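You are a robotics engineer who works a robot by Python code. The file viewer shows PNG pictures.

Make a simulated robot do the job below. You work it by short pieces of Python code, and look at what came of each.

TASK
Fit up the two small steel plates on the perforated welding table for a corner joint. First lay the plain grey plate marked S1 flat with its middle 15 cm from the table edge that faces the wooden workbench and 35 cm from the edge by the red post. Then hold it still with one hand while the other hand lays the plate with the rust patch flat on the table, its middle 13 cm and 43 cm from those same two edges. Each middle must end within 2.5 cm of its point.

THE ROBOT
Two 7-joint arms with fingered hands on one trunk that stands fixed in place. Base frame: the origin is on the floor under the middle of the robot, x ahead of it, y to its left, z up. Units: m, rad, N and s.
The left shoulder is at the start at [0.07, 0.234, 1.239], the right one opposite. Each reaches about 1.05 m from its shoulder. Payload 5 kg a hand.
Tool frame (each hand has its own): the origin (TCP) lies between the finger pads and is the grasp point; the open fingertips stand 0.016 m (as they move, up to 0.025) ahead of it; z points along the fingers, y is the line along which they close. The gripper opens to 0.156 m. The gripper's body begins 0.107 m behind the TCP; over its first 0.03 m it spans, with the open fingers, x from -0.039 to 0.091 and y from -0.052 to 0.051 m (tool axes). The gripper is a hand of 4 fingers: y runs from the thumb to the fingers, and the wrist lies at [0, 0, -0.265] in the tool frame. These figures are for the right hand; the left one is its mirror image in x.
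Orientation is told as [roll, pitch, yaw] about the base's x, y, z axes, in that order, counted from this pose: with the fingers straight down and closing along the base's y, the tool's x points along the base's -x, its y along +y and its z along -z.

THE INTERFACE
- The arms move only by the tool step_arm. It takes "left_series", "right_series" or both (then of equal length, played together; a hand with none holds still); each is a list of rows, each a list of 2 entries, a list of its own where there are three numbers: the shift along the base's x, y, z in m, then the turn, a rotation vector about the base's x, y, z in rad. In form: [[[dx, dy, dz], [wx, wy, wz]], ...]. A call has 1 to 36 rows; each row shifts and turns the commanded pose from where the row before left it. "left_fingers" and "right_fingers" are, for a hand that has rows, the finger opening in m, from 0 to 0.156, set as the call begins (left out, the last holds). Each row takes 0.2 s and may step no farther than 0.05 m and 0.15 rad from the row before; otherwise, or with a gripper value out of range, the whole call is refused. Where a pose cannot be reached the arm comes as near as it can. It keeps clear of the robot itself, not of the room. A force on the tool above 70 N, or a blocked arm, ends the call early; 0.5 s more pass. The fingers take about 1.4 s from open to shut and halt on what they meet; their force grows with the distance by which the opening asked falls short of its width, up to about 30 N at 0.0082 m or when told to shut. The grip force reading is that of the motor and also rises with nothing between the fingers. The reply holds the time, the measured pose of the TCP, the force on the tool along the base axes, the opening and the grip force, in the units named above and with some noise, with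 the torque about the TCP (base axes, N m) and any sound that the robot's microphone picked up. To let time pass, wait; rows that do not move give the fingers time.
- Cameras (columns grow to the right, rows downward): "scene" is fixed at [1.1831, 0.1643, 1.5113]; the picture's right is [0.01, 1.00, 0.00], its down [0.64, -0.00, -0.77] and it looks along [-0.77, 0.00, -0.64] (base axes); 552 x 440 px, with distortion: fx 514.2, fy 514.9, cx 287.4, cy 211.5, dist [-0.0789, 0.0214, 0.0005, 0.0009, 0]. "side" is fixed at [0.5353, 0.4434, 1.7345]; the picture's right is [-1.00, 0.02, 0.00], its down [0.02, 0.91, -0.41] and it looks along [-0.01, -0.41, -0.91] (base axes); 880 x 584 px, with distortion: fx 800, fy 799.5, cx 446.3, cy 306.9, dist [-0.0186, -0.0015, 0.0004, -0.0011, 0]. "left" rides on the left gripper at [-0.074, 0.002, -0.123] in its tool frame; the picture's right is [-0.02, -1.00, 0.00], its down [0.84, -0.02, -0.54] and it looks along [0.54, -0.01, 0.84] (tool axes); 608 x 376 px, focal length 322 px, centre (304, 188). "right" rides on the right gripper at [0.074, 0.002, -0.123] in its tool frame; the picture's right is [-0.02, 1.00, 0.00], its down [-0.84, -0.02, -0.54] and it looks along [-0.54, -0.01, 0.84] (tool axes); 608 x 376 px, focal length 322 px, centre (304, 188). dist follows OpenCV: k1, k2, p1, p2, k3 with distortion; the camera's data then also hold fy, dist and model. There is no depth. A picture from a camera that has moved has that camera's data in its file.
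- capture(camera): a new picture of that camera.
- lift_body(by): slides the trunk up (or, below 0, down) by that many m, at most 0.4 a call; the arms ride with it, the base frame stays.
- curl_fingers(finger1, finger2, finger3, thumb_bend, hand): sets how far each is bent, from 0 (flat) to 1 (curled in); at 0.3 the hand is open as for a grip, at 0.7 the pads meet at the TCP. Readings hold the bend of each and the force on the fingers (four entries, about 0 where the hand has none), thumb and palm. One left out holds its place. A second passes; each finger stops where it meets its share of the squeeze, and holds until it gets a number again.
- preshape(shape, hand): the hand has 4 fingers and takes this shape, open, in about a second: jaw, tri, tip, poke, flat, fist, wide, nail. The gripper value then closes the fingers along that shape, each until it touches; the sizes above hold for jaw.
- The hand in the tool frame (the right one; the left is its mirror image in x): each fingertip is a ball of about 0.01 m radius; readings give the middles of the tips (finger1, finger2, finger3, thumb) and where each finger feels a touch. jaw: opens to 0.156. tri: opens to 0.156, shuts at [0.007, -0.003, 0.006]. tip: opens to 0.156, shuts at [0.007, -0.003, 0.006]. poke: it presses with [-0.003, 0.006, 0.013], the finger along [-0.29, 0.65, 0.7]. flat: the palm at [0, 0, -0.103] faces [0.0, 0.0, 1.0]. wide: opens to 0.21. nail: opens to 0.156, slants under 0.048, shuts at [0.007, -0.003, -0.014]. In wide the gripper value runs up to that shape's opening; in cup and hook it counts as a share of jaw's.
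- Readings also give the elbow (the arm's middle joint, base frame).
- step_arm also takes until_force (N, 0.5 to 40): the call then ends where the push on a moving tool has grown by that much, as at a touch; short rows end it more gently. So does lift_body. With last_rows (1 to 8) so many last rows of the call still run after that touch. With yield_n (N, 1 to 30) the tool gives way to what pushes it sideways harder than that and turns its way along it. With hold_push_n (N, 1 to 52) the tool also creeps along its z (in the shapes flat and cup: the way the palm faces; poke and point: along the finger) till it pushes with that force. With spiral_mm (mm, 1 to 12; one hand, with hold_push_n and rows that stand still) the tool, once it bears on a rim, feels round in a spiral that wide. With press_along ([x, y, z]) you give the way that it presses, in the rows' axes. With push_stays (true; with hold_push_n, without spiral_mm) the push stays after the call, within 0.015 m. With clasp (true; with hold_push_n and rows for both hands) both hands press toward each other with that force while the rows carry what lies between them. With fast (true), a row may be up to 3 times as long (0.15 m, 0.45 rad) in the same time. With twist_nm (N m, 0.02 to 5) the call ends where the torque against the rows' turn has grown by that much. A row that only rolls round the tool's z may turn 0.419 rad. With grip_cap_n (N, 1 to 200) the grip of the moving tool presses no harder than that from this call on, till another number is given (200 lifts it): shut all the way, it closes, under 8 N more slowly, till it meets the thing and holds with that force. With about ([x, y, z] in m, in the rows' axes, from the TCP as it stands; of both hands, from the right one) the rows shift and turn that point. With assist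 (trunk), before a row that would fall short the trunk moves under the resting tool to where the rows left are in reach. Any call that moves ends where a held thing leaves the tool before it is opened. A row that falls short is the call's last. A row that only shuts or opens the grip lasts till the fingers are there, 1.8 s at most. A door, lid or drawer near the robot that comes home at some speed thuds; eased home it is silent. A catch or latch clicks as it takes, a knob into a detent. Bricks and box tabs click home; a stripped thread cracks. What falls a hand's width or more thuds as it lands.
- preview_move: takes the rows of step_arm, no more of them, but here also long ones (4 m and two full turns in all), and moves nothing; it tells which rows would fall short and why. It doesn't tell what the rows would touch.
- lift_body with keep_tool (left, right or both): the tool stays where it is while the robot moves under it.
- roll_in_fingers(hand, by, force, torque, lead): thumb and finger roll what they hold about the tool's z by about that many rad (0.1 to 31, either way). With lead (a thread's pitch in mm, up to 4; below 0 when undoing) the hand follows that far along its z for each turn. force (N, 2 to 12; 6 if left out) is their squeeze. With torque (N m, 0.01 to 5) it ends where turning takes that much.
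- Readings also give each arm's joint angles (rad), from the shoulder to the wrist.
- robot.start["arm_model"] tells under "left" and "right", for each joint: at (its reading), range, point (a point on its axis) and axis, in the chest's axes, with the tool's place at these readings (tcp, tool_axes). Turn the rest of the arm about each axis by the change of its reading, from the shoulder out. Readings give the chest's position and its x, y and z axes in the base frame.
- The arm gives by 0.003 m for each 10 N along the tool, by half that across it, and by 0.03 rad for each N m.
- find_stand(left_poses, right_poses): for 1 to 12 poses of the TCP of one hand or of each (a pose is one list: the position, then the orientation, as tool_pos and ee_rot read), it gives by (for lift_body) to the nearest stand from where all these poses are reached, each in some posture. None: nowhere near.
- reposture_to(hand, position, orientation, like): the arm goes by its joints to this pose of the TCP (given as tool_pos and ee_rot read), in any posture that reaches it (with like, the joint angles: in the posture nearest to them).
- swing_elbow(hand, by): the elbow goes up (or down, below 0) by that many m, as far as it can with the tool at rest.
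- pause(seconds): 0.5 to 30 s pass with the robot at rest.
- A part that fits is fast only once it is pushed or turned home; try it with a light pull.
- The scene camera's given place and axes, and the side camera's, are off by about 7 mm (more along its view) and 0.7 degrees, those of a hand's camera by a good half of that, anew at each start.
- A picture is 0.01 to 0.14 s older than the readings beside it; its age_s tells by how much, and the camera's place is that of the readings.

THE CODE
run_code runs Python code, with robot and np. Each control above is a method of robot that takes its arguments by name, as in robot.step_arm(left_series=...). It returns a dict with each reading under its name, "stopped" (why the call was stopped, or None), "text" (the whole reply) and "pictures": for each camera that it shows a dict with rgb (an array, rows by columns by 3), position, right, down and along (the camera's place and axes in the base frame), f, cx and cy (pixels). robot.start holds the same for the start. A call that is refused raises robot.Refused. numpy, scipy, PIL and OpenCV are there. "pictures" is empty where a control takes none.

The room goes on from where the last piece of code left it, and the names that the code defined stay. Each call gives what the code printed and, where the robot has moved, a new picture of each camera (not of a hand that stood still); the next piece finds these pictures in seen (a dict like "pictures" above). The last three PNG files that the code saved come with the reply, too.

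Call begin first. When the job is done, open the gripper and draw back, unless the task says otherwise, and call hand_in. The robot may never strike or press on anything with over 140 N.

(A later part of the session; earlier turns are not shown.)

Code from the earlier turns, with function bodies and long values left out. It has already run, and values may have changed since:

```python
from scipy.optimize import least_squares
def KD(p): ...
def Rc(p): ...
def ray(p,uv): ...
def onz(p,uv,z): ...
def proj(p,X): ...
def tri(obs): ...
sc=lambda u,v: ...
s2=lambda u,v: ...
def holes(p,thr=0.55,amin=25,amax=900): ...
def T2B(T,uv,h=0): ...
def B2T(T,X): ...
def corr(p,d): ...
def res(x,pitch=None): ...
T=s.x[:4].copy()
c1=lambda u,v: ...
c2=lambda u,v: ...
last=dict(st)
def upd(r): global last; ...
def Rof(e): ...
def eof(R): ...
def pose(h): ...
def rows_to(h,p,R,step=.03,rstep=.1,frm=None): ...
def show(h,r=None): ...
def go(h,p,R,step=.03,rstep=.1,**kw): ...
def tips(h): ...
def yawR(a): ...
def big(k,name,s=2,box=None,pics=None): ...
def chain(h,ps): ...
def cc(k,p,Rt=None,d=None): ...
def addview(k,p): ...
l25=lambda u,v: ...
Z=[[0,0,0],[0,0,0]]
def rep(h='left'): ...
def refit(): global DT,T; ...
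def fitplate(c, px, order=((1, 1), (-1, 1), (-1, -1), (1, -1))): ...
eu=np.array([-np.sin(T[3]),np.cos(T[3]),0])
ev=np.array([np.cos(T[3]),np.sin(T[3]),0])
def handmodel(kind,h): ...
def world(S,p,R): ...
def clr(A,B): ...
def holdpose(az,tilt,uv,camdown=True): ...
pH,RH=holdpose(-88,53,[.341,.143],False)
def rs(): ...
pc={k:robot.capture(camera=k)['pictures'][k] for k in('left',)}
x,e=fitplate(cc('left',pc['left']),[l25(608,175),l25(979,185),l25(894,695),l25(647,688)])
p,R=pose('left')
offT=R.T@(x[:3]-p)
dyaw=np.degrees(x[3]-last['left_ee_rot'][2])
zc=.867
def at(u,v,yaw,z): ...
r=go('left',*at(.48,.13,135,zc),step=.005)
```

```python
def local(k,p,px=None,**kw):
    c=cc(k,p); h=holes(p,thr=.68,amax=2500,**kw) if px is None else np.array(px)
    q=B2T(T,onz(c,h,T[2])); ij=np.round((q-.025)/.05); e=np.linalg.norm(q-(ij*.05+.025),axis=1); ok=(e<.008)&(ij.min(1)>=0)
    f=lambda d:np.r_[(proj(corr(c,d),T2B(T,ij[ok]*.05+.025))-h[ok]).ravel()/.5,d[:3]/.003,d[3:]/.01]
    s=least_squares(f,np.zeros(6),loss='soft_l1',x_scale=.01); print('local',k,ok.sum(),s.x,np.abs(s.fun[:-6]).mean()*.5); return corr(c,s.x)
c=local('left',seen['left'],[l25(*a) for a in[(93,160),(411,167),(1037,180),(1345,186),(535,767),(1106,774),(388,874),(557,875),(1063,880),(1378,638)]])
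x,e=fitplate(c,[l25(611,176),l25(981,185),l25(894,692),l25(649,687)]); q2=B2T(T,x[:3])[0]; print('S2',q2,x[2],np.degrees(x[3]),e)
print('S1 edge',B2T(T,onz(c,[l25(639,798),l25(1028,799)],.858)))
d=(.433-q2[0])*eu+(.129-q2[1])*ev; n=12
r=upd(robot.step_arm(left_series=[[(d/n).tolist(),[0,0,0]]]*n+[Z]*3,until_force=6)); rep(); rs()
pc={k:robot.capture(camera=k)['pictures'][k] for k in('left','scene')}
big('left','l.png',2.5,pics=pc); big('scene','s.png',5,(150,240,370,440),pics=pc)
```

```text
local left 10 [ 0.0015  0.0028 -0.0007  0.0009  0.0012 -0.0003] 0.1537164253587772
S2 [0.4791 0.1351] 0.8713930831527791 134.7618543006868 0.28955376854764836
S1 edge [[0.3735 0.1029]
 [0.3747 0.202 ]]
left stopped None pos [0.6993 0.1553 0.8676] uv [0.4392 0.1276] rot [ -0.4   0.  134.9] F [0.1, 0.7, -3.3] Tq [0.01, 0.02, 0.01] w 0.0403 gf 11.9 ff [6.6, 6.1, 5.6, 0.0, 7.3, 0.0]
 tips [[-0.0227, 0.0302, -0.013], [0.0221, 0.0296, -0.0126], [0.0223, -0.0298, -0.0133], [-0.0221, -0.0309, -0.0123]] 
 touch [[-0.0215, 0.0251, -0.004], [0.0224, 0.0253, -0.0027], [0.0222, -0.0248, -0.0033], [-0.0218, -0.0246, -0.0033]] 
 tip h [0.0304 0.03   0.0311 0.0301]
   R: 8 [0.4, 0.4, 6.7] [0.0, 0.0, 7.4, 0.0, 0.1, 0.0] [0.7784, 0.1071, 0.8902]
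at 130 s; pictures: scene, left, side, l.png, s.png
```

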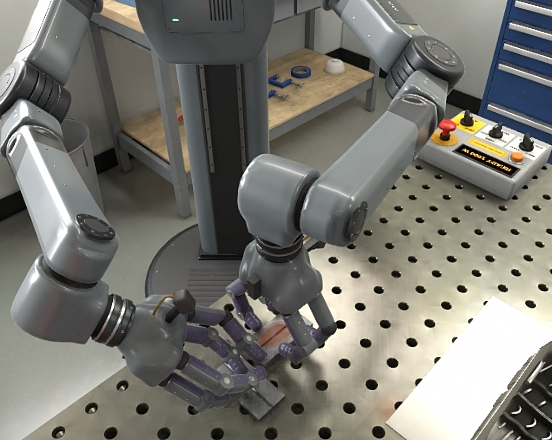

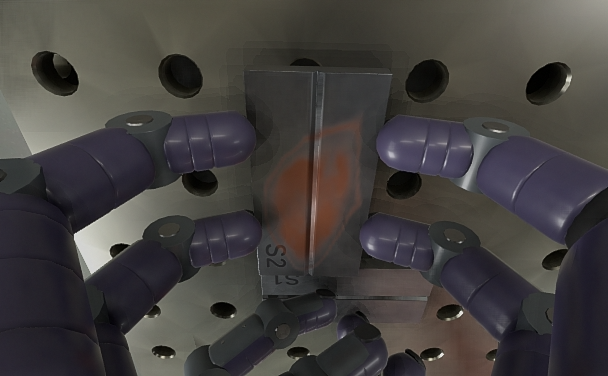

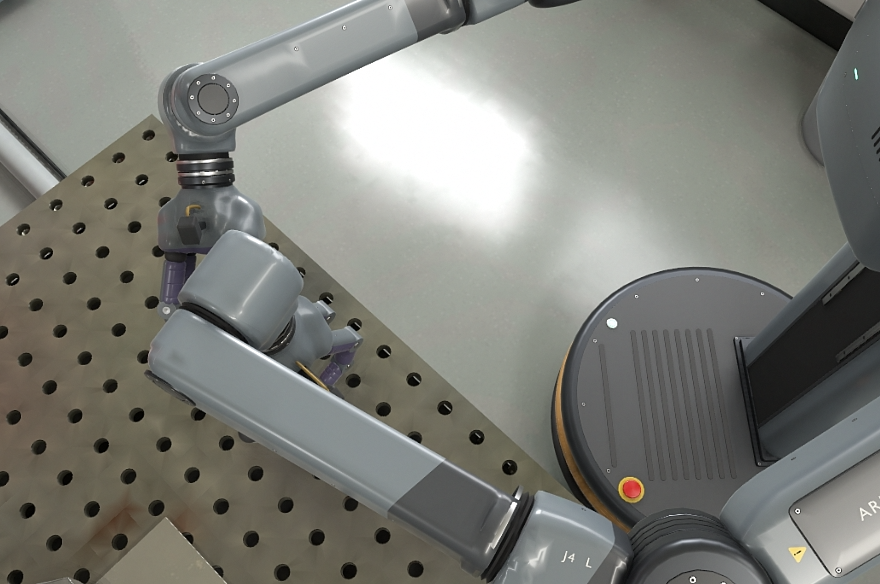

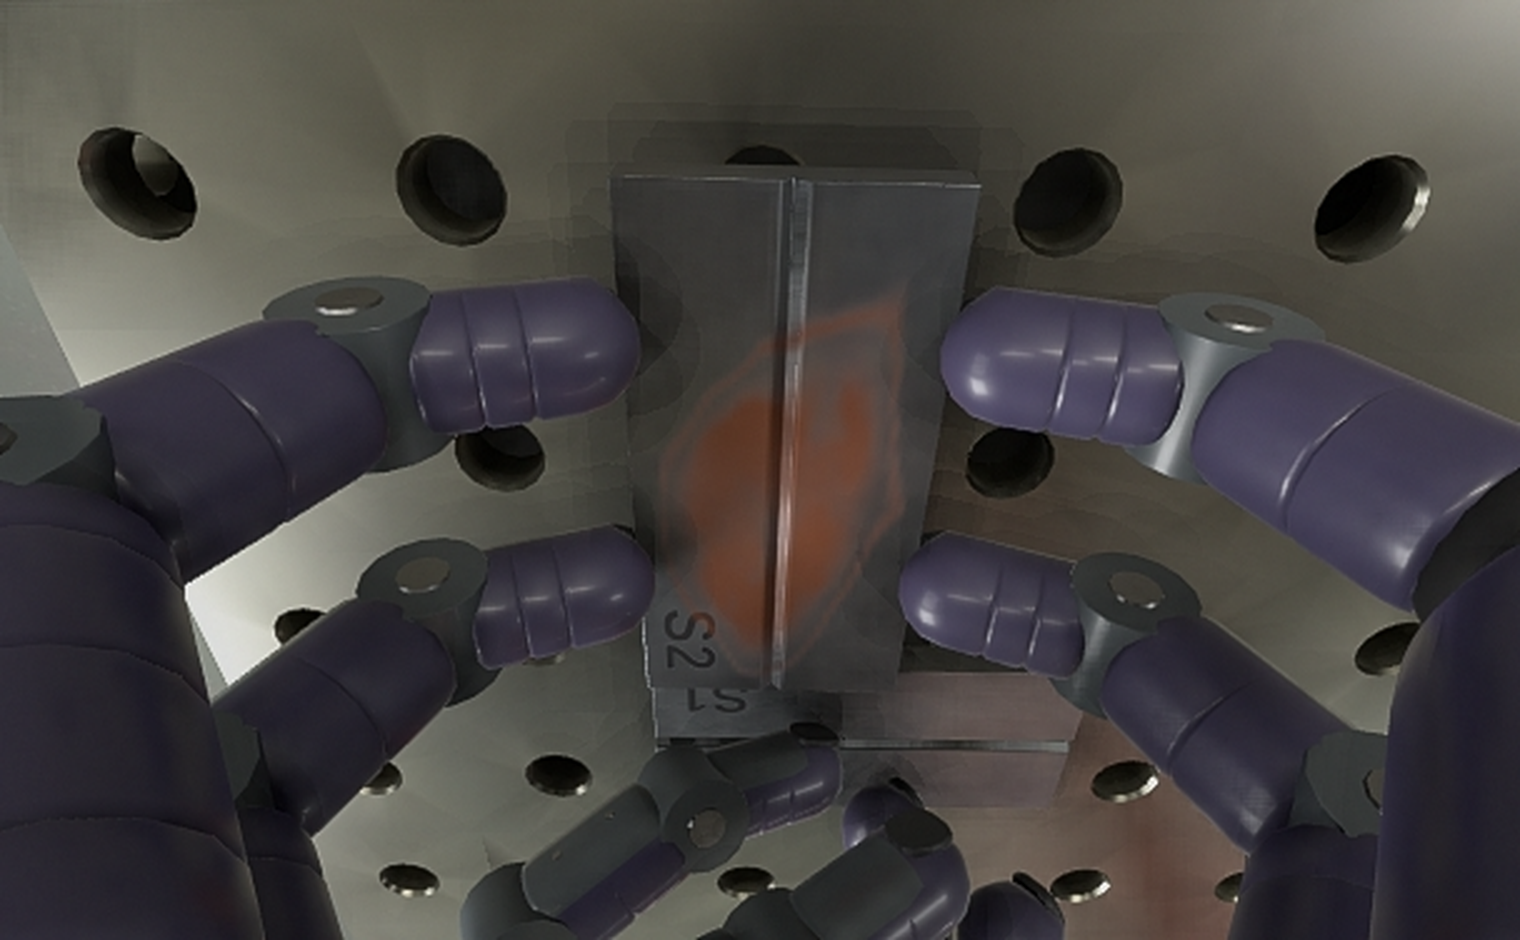

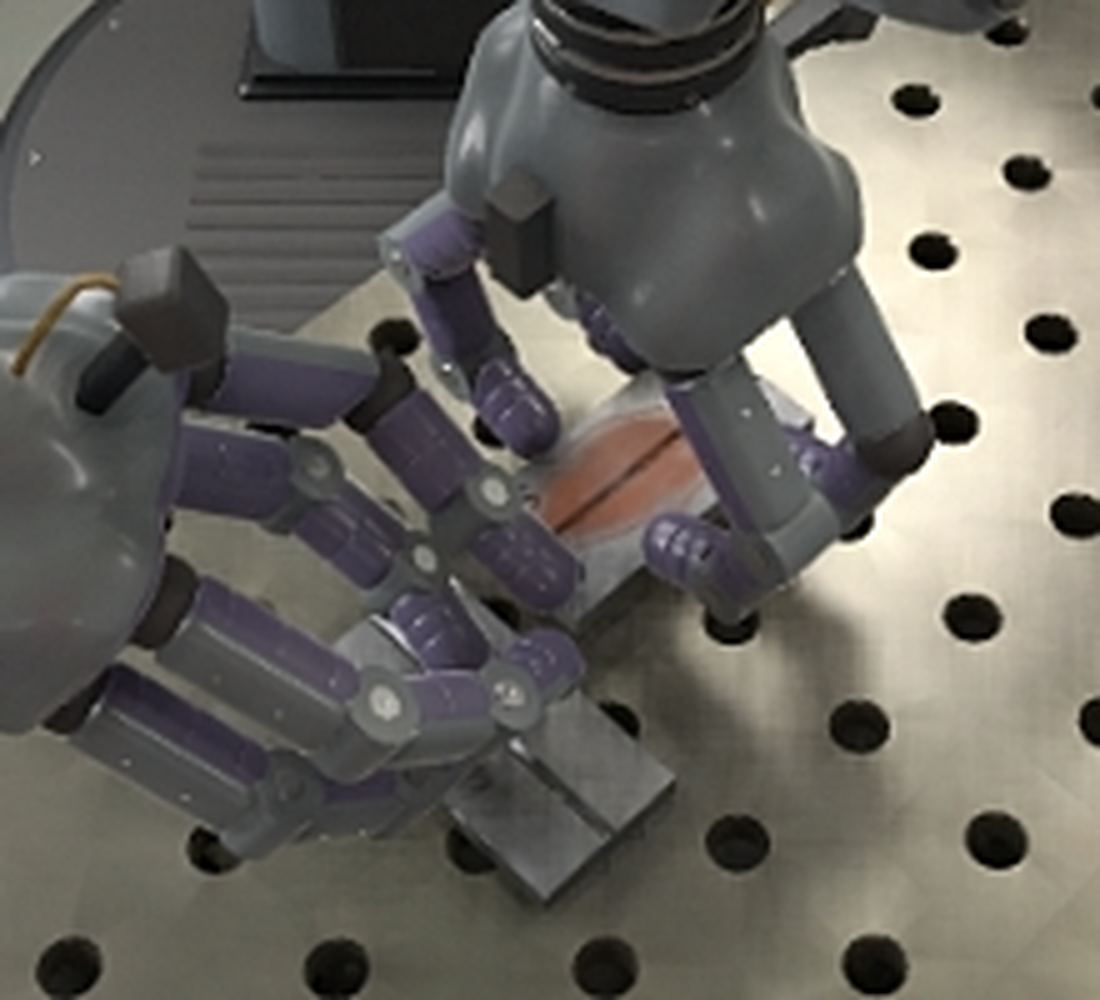

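```python
r=upd(robot.step_arm(left_series=[[(-.0003*eu+[0,0,-.002]).tolist(),[0,0,0]]]*5+[Z]*3,until_force=6)); show('left'); rs()
r=upd(robot.step_arm(left_series=[[[0,0,-.0007],[0,0,0]]]*12,until_force=4)); rep(); rs()
r=upd(robot.pause(seconds=.6)); print(r['left_mean force']); rs()
big('left','l.png',2.5,pics=robot.capture(camera='left')['pictures'])
```

```text
left stopped None pos [0.7003 0.153  0.8568] uv [0.4369 0.1267] rot [ -0.4   0.  134.9] F [0.4, 0.5, -3.7] Tq [0.0, -0.02, 0.0] w 0.0401 gf 12.4 ff [5.5, 6.7, 5.7, 0.0, 6.3, 0.0]
   R: 8 [0.4, 1.8, 7.0] [0.0, 0.4, 6.8, 0.0, 0.0, 0.0] [0.7784, 0.1073, 0.8901]
left stopped stopped in row 9 (left hand): the force on the tool changed by as much as was asked; the commanded pose now lies on the row's line, as far along as the tool got pos [0.6999 0.151  0.853 ] uv [0.4357 0.125 ] rot [ -0.2  -0.1 134.8] F [-0.4, 0.5, -2.9] Tq [0.01, 0.0, -0.02] w 0.0402 gf 11.7 ff [5.5, 7.5, 6.2, 0.1, 6.6, 0.0]
 tips [[-0.0217, 0.03, -0.0129], [0.0221, 0.0296, -0.0126], [0.0223, -0.0298, -0.0133], [-0.0221, -0.0309, -0.0123]] 
 touch [[-0.0235, 0.025, -0.0033], [0.0219, 0.0253, -0.0026], [0.0227, -0.0254, -0.0027], [-0.0213, -0.0252, -0.0041]] 
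 tip h [0.0158 0.0155 0.0164 0.0154]
   R: 8 [0.6, 0.3, 8.9] [0.0, 0.6, 8.8, 0.0, 0.0, 0.0] [0.7784, 0.1073, 0.89]
[-0.01, -0.06, -2.88]
   R: 8 [0.7, -0.5, 7.7] [0.0, 0.5, 6.7, 0.1, 0.0, 0.0] [0.7781, 0.1074, 0.89]
at 135 s; pictures: scene, left, side, l.png
```

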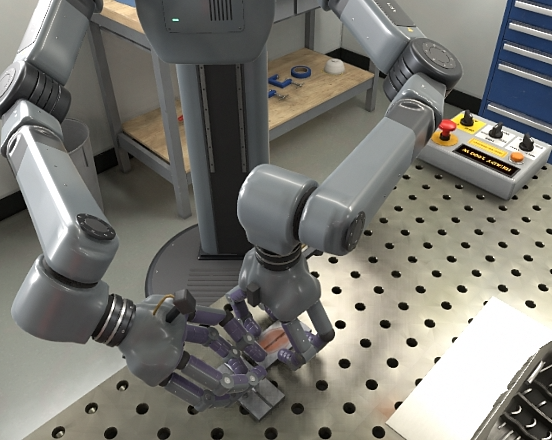

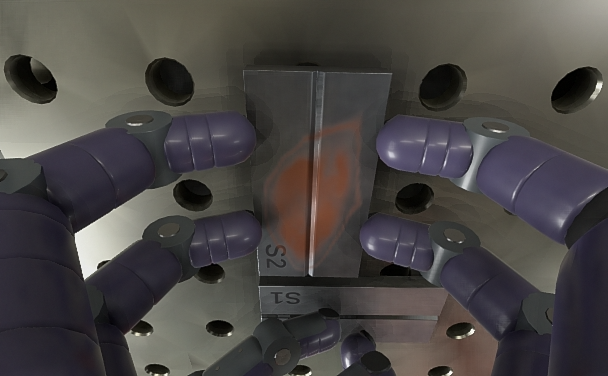

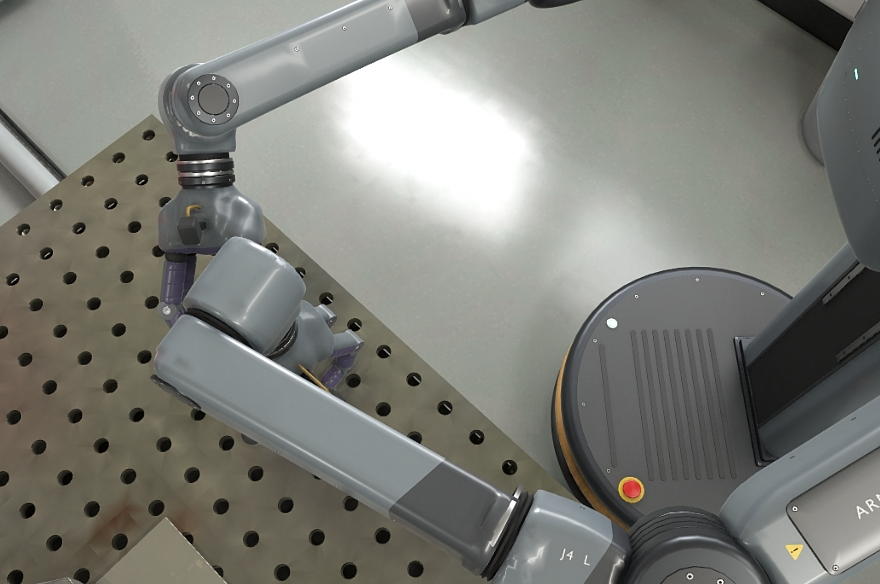

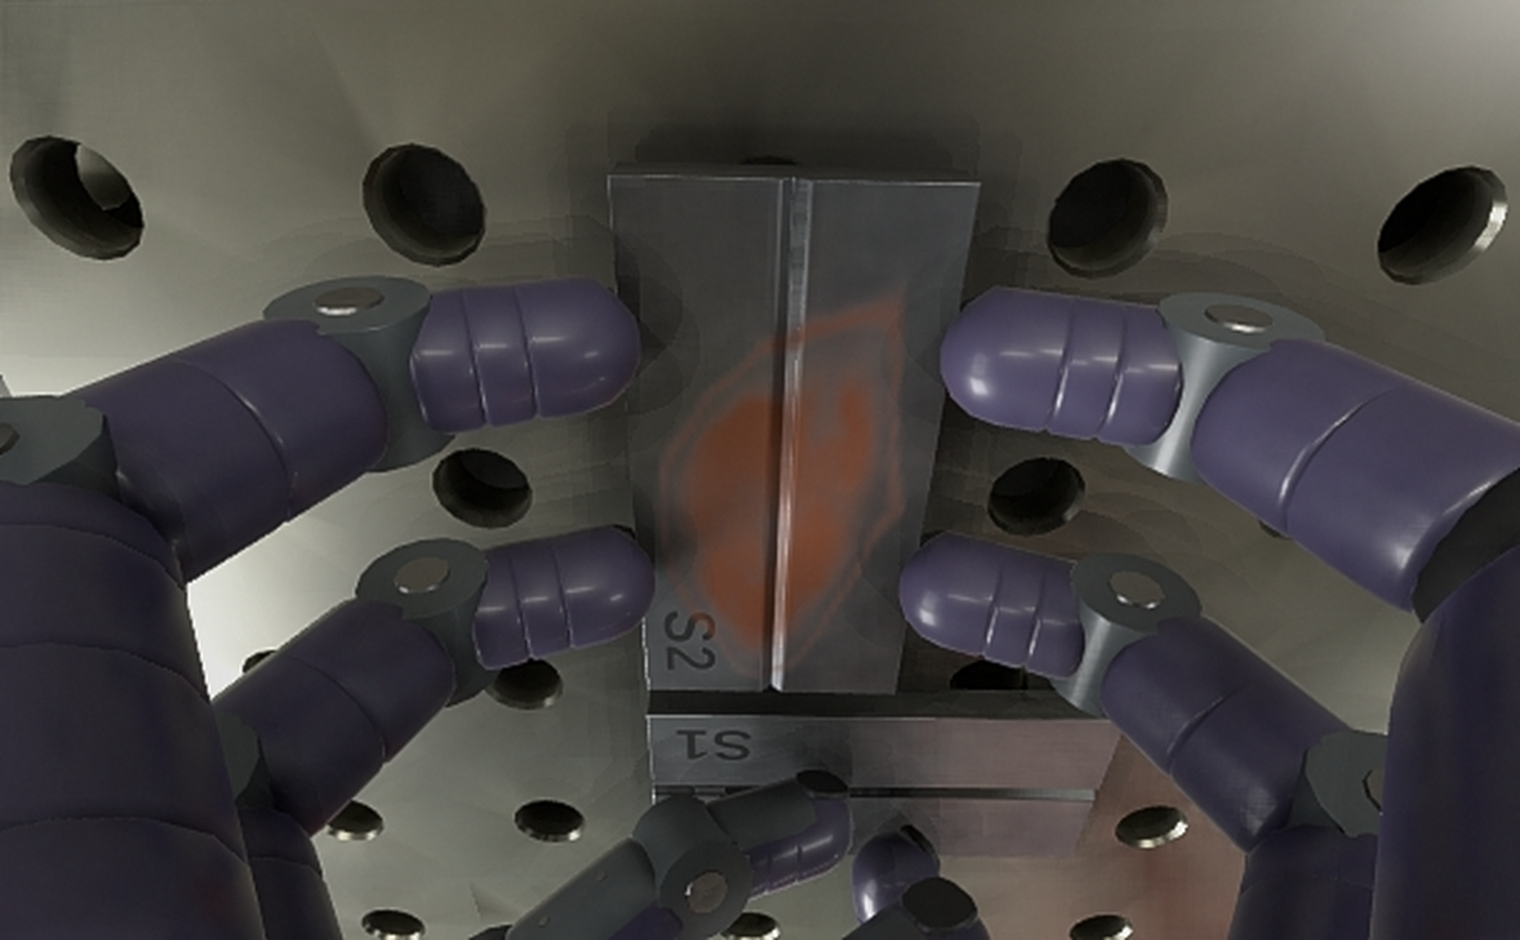

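```python
for i in range(4):
    r=upd(robot.step_arm(left_series=[[[0,0,-.0005],[0,0,0]]]*2+[Z]*4)); show('left'); print(r.get('left_mean force')); rs()
    if r['left_mean force'][2]>-.6: break
assert r['left_mean force'][2]>-.6
r=upd(robot.step_arm(left_series=[Z]*6,left_fingers=.054)); rep(); rs()
r=upd(robot.step_arm(left_series=[[[0,0,.003],[0,0,0]]]*7+[[(.004*eu+[0,0,.01]).tolist(),[0,0,0]]]*6+[Z]*2)); rep(); rs()
r=upd(robot.pause(seconds=1.5)); rs()
```

```text
left stopped None pos [0.6992 0.1526 0.8522] uv [0.4374 0.1256] rot [ -0.2   0.1 134.8] F [0.1, 0.8, -0.8] Tq [-0.07, 0.0, 0.01] w 0.0402 gf 11.7 ff [5.6, 7.6, 6.5, 0.0, 6.6, 0.1]
[-0.13, 0.08, -1.09]
   R: 8 [-1.0, -0.3, 8.6] [0.0, 0.3, 7.5, 0.1, 0.1, 0.0] [0.778, 0.1074, 0.8899]
left stopped None pos [0.699  0.1526 0.8521] uv [0.4375 0.1255] rot [ -0.1   0.1 134.8] F [0.6, 0.5, 1.4] Tq [-0.12, 0.05, 0.02] w 0.0404 gf 12.2 ff [5.9, 8.0, 7.1, 0.0, 7.3, 0.0]
[1.16, 0.06, 1.36]
   R: 8 [0.5, -0.5, 7.0] [0.1, 0.4, 6.7, 0.1, 0.0, 0.0] [0.778, 0.1075, 0.8899]
left stopped None pos [0.6989 0.1527 0.8518] uv [0.4376 0.1255] rot [ -0.4   0.1 134.8] F [-0.5, 0.3, 0.2] Tq [0.03, 0.03, -0.02] w 0.0538 gf 0.1 ff [0.0, 0.0, 0.1, 0.1, 0.3, 0.0]
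 tips [[-0.0219, 0.0363, -0.0086], [0.022, 0.0367, -0.0092], [0.0217, -0.037, -0.0079], [-0.0218, -0.0368, -0.008]] 
 touch [None, None, None, [-0.0227, -0.0339, 0.0023]] 
 tip h [0.0101 0.0108 0.01   0.01  ]
   R: 8 [0.4, 0.2, 7.7] [0.0, 1.0, 7.1, 0.1, 0.0, 0.0] [0.7782, 0.1074, 0.89]
left stopped None pos [0.6841 0.171  0.9327] uv [0.461  0.1279] rot [ -0.4   0.1 134.8] F [-0.1, -1.4, -0.1] Tq [-0.01, -0.05, -0.02] w 0.0538 gf 0.0 ff [0.0, 0.1, 0.1, 0.1, 0.0, 0.0]
 tips [[-0.0219, 0.0363, -0.0086], [0.022, 0.0367, -0.0092], [0.0217, -0.037, -0.0079], [-0.0218, -0.0368, -0.008]] 
 touch None 
 tip h [0.091  0.0917 0.0909 0.0909]
   R: 8 [-0.8, 0.0, 9.0] [0.0, 0.5, 8.4, 0.1, 0.0, 0.0] [0.7781, 0.1074, 0.89]
   R: 8 [1.3, 1.1, 6.9] [0.1, 2.3, 4.1, 0.0, 0.0, 0.0] [0.7785, 0.1075, 0.8899]
at 145 s; pictures: scene, left, side
```

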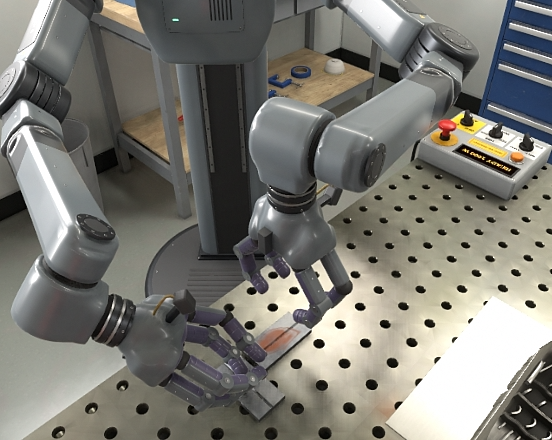

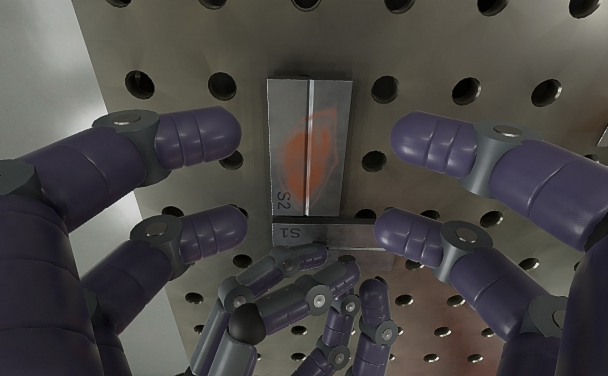

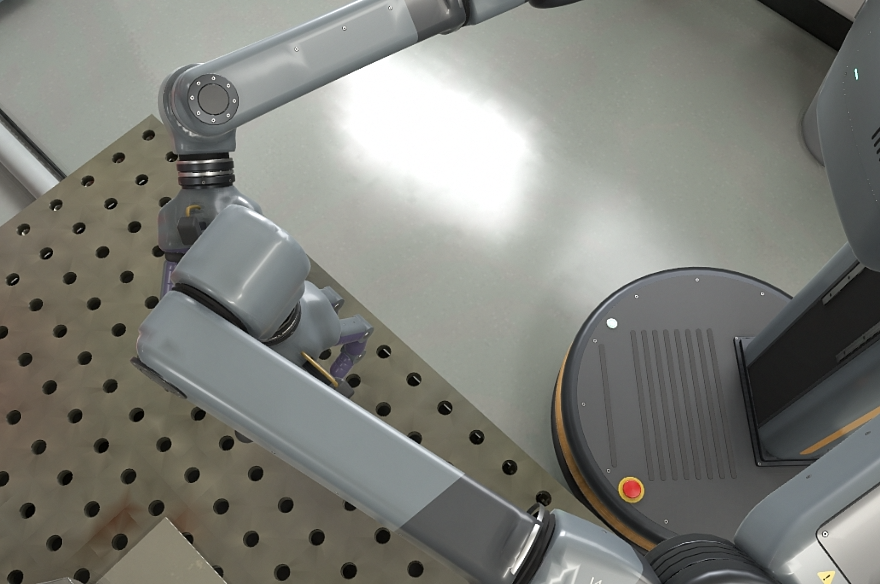

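```python
r=go('left',[.62,.30,1.06],yawR(90),step=.02); rs()
r=upd(robot.step_arm(right_series=[[[0,0,.003],[0,0,0]]]*5+[[[0,0,.012],[0,0,0]]]*5)); show('right')
r=go('right',[.68,-.08,1.06],RH,step=.02)
r=go('right',[.61,-.125,1.06],yawR(0),step=.02,right_fingers=.156)
r=go('left',[.578,.45,1.07],yawR(0),step=.02,left_fingers=.156)
r=upd(robot.pause(seconds=3))
pc={k:robot.capture(camera=k)['pictures'][k] for k in('side','scene')}
big('side','d.png',6,(160,290,380,470),pics=pc); big('scene','s.png',7,(190,290,340,435),pics=pc)
```

```text
left stopped None pos [0.6208 0.2986 1.058 ] uv [0.596  0.1735] rot [ 0.3 -0.5 90.1] F [0.7, 0.1, -0.4] Tq [-0.01, -0.02, 0.01] w 0.0538 gf 0.0 ff [0.1, 0.0, 0.0, 0.1, 0.1, 0.0]
   R: 8 [-0.1, -0.7, 7.3] [0.0, 0.6, 7.0, 0.1, 0.1, 0.0] [0.778, 0.1073, 0.89]
right stopped None pos [0.7793 0.1064 0.9615] uv [0.348  0.1495] rot [  0.7  53.3 -87.6] F [-0.3, 0.1, 0.5] Tq [-0.01, 0.0, -0.01] w 0.0089 gf 0.1 ff [0.1, 0.0, 0.0, 0.0, 0.0, 0.0]
right stopped None pos [ 0.6783 -0.0781  1.0591] uv [ 0.2891 -0.0524] rot [ -0.5  52.7 -88.5] F [-0.1, -0.2, -0.5] Tq [-0.04, -0.03, -0.02] w 0.0089 gf 0.1 ff [0.0, 0.0, 0.0, 0.1, 0.0, 0.1]
right stopped None pos [ 0.6114 -0.1254  1.0614] uv [ 0.303  -0.1331] rot [-0.2  0.2  0.3] F [-0.2, 0.7, -0.4] Tq [-0.02, 0.02, 0.02] w 0.1551 gf 0.0 ff [0.1, 0.0, 0.1, 0.0, 0.0, 0.0]
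left stopped None pos [0.5769 0.4491 1.0705] uv [0.7334 0.2489] rot [-0.2  0.2 -0.1] F [0.2, -0.1, 0.5] Tq [-0.02, -0.01, 0.03] w 0.1549 gf 0.1 ff [0.0, 0.1, 0.1, 0.0, 0.0, 0.0]
at 165 s; pictures: scene, right, left, side, d.png, s.png
```

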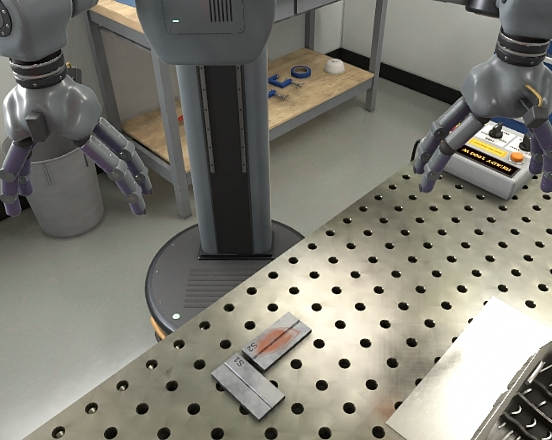

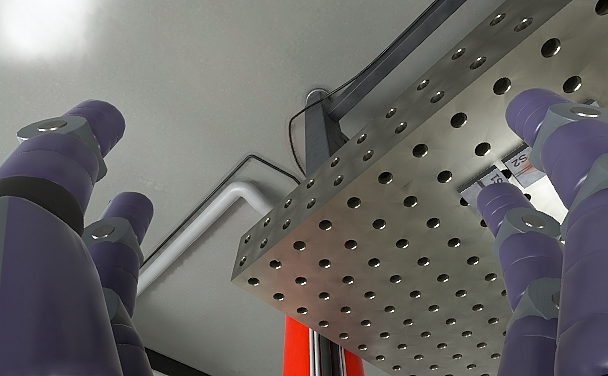

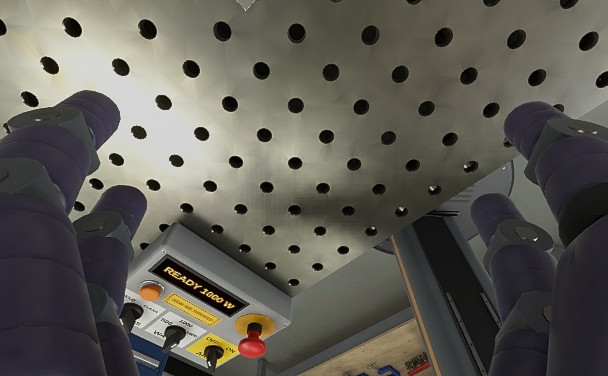

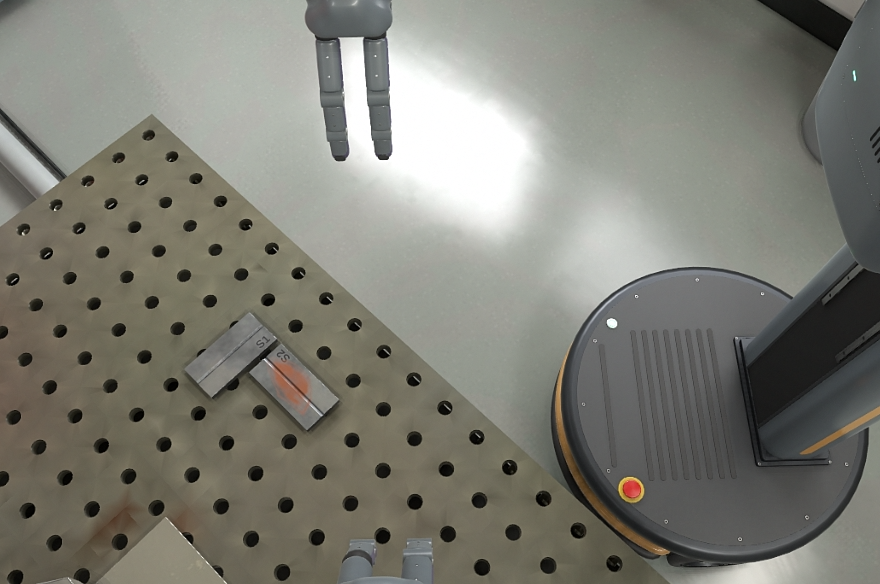

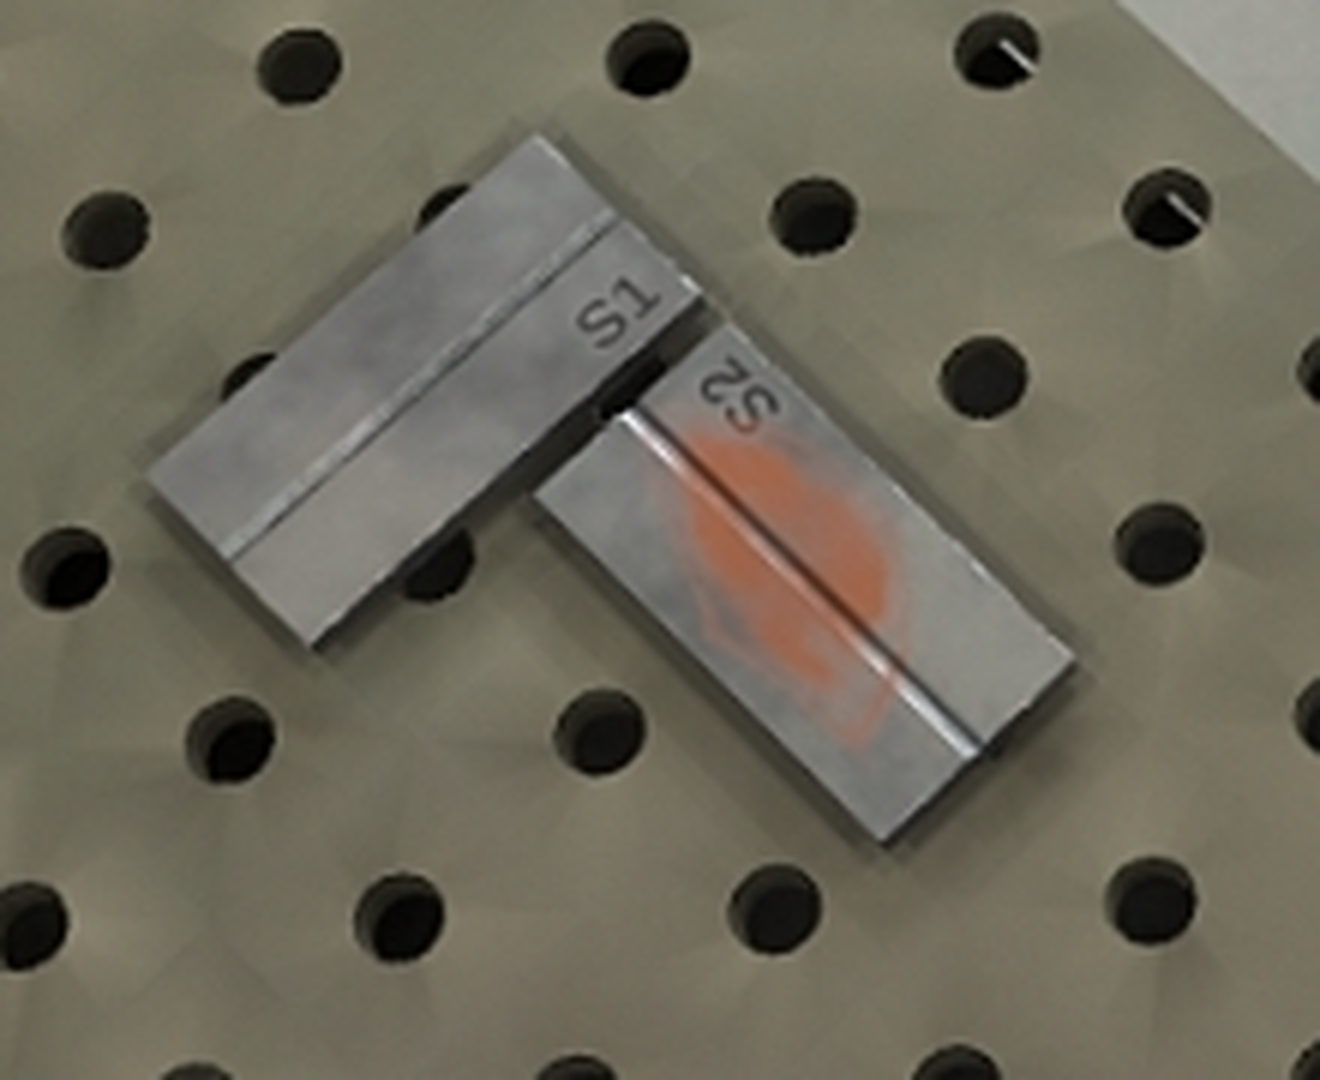

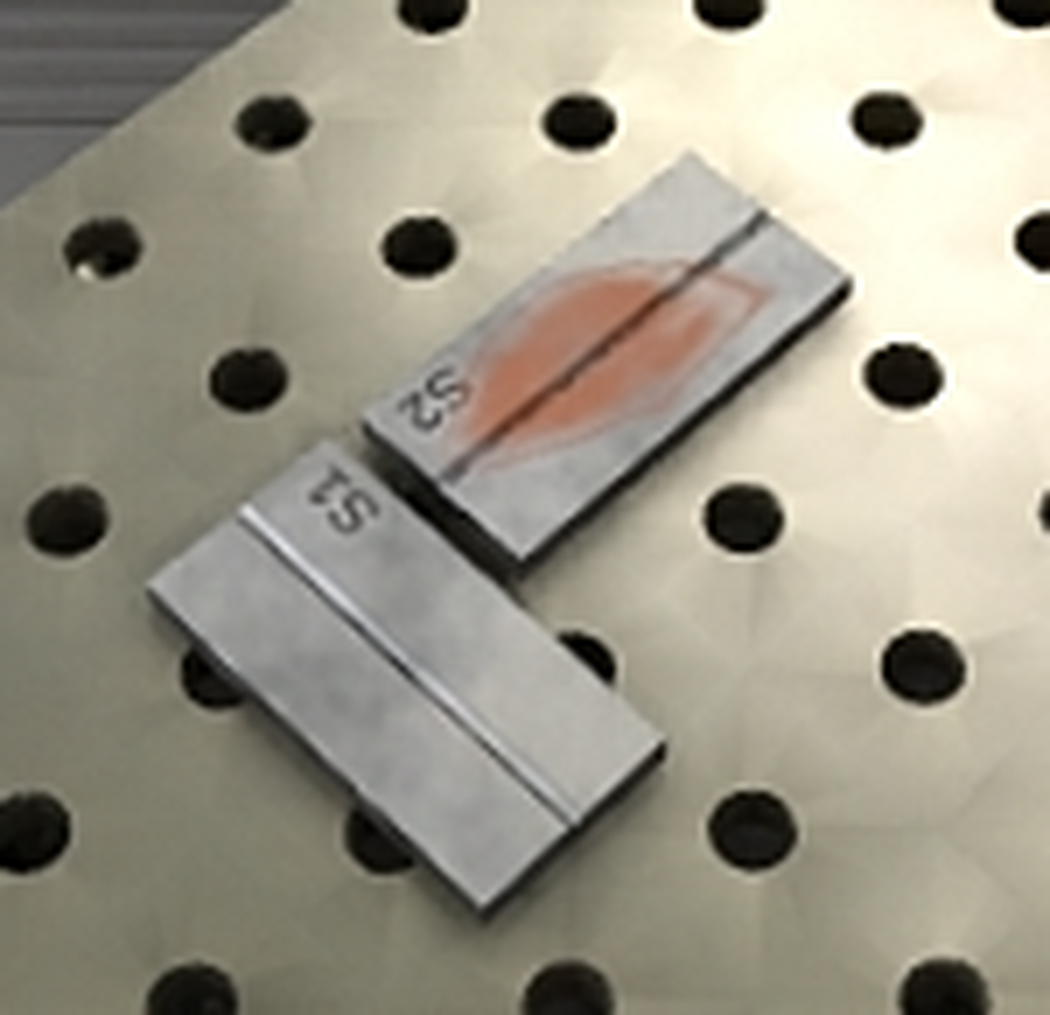

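```python
d6=lambda u,v:(160+(u+.5)/6-.5,290+(v+.5)/6-.5); s7=lambda u,v:(190+(u+.5)/7-.5,290+(v+.5)/7-.5)
cs,cd=cc('scene',pc['scene']),cc('side',pc['side'])
for n,L in [('S1',[((145,586),(537,132)),((325,438),(703,293)),((666,741),(310,648)),((481,908),(146,478))]),('S2',[((361,418),(729,321)),((691,151),(1078,660)),((852,279),(881,843)),((523,559),(532,493))])]:
    X=np.array([tri([(cs,s7(*a_)),(cd,d6(*b_))])[0] for a_,b_ in L]); print(n,'middle (post edge, bench edge)',B2T(T,X.mean(0))[0],'corner heights',X[:,2]-T[2])
print('table edges',B2T(T,onz(cd,[s2(304,228),s2(0,452),s2(1100,950)],T[2])))
```

```text
S1 middle (post edge, bench edge) [0.3491 0.1521] corner heights [0.0068 0.0067 0.0064 0.0066]
S2 middle (post edge, bench edge) [0.4323 0.1279] corner heights [0.0066 0.0072 0.0071 0.0082]
table edges [[ 0.0002  0.    ]
 [-0.0014  0.2427]
 [ 0.7132  0.0001]]
at 165 s; pictures: none, as the robot has not moved
```

Request:
hand_in()

```text
Handed in.
```

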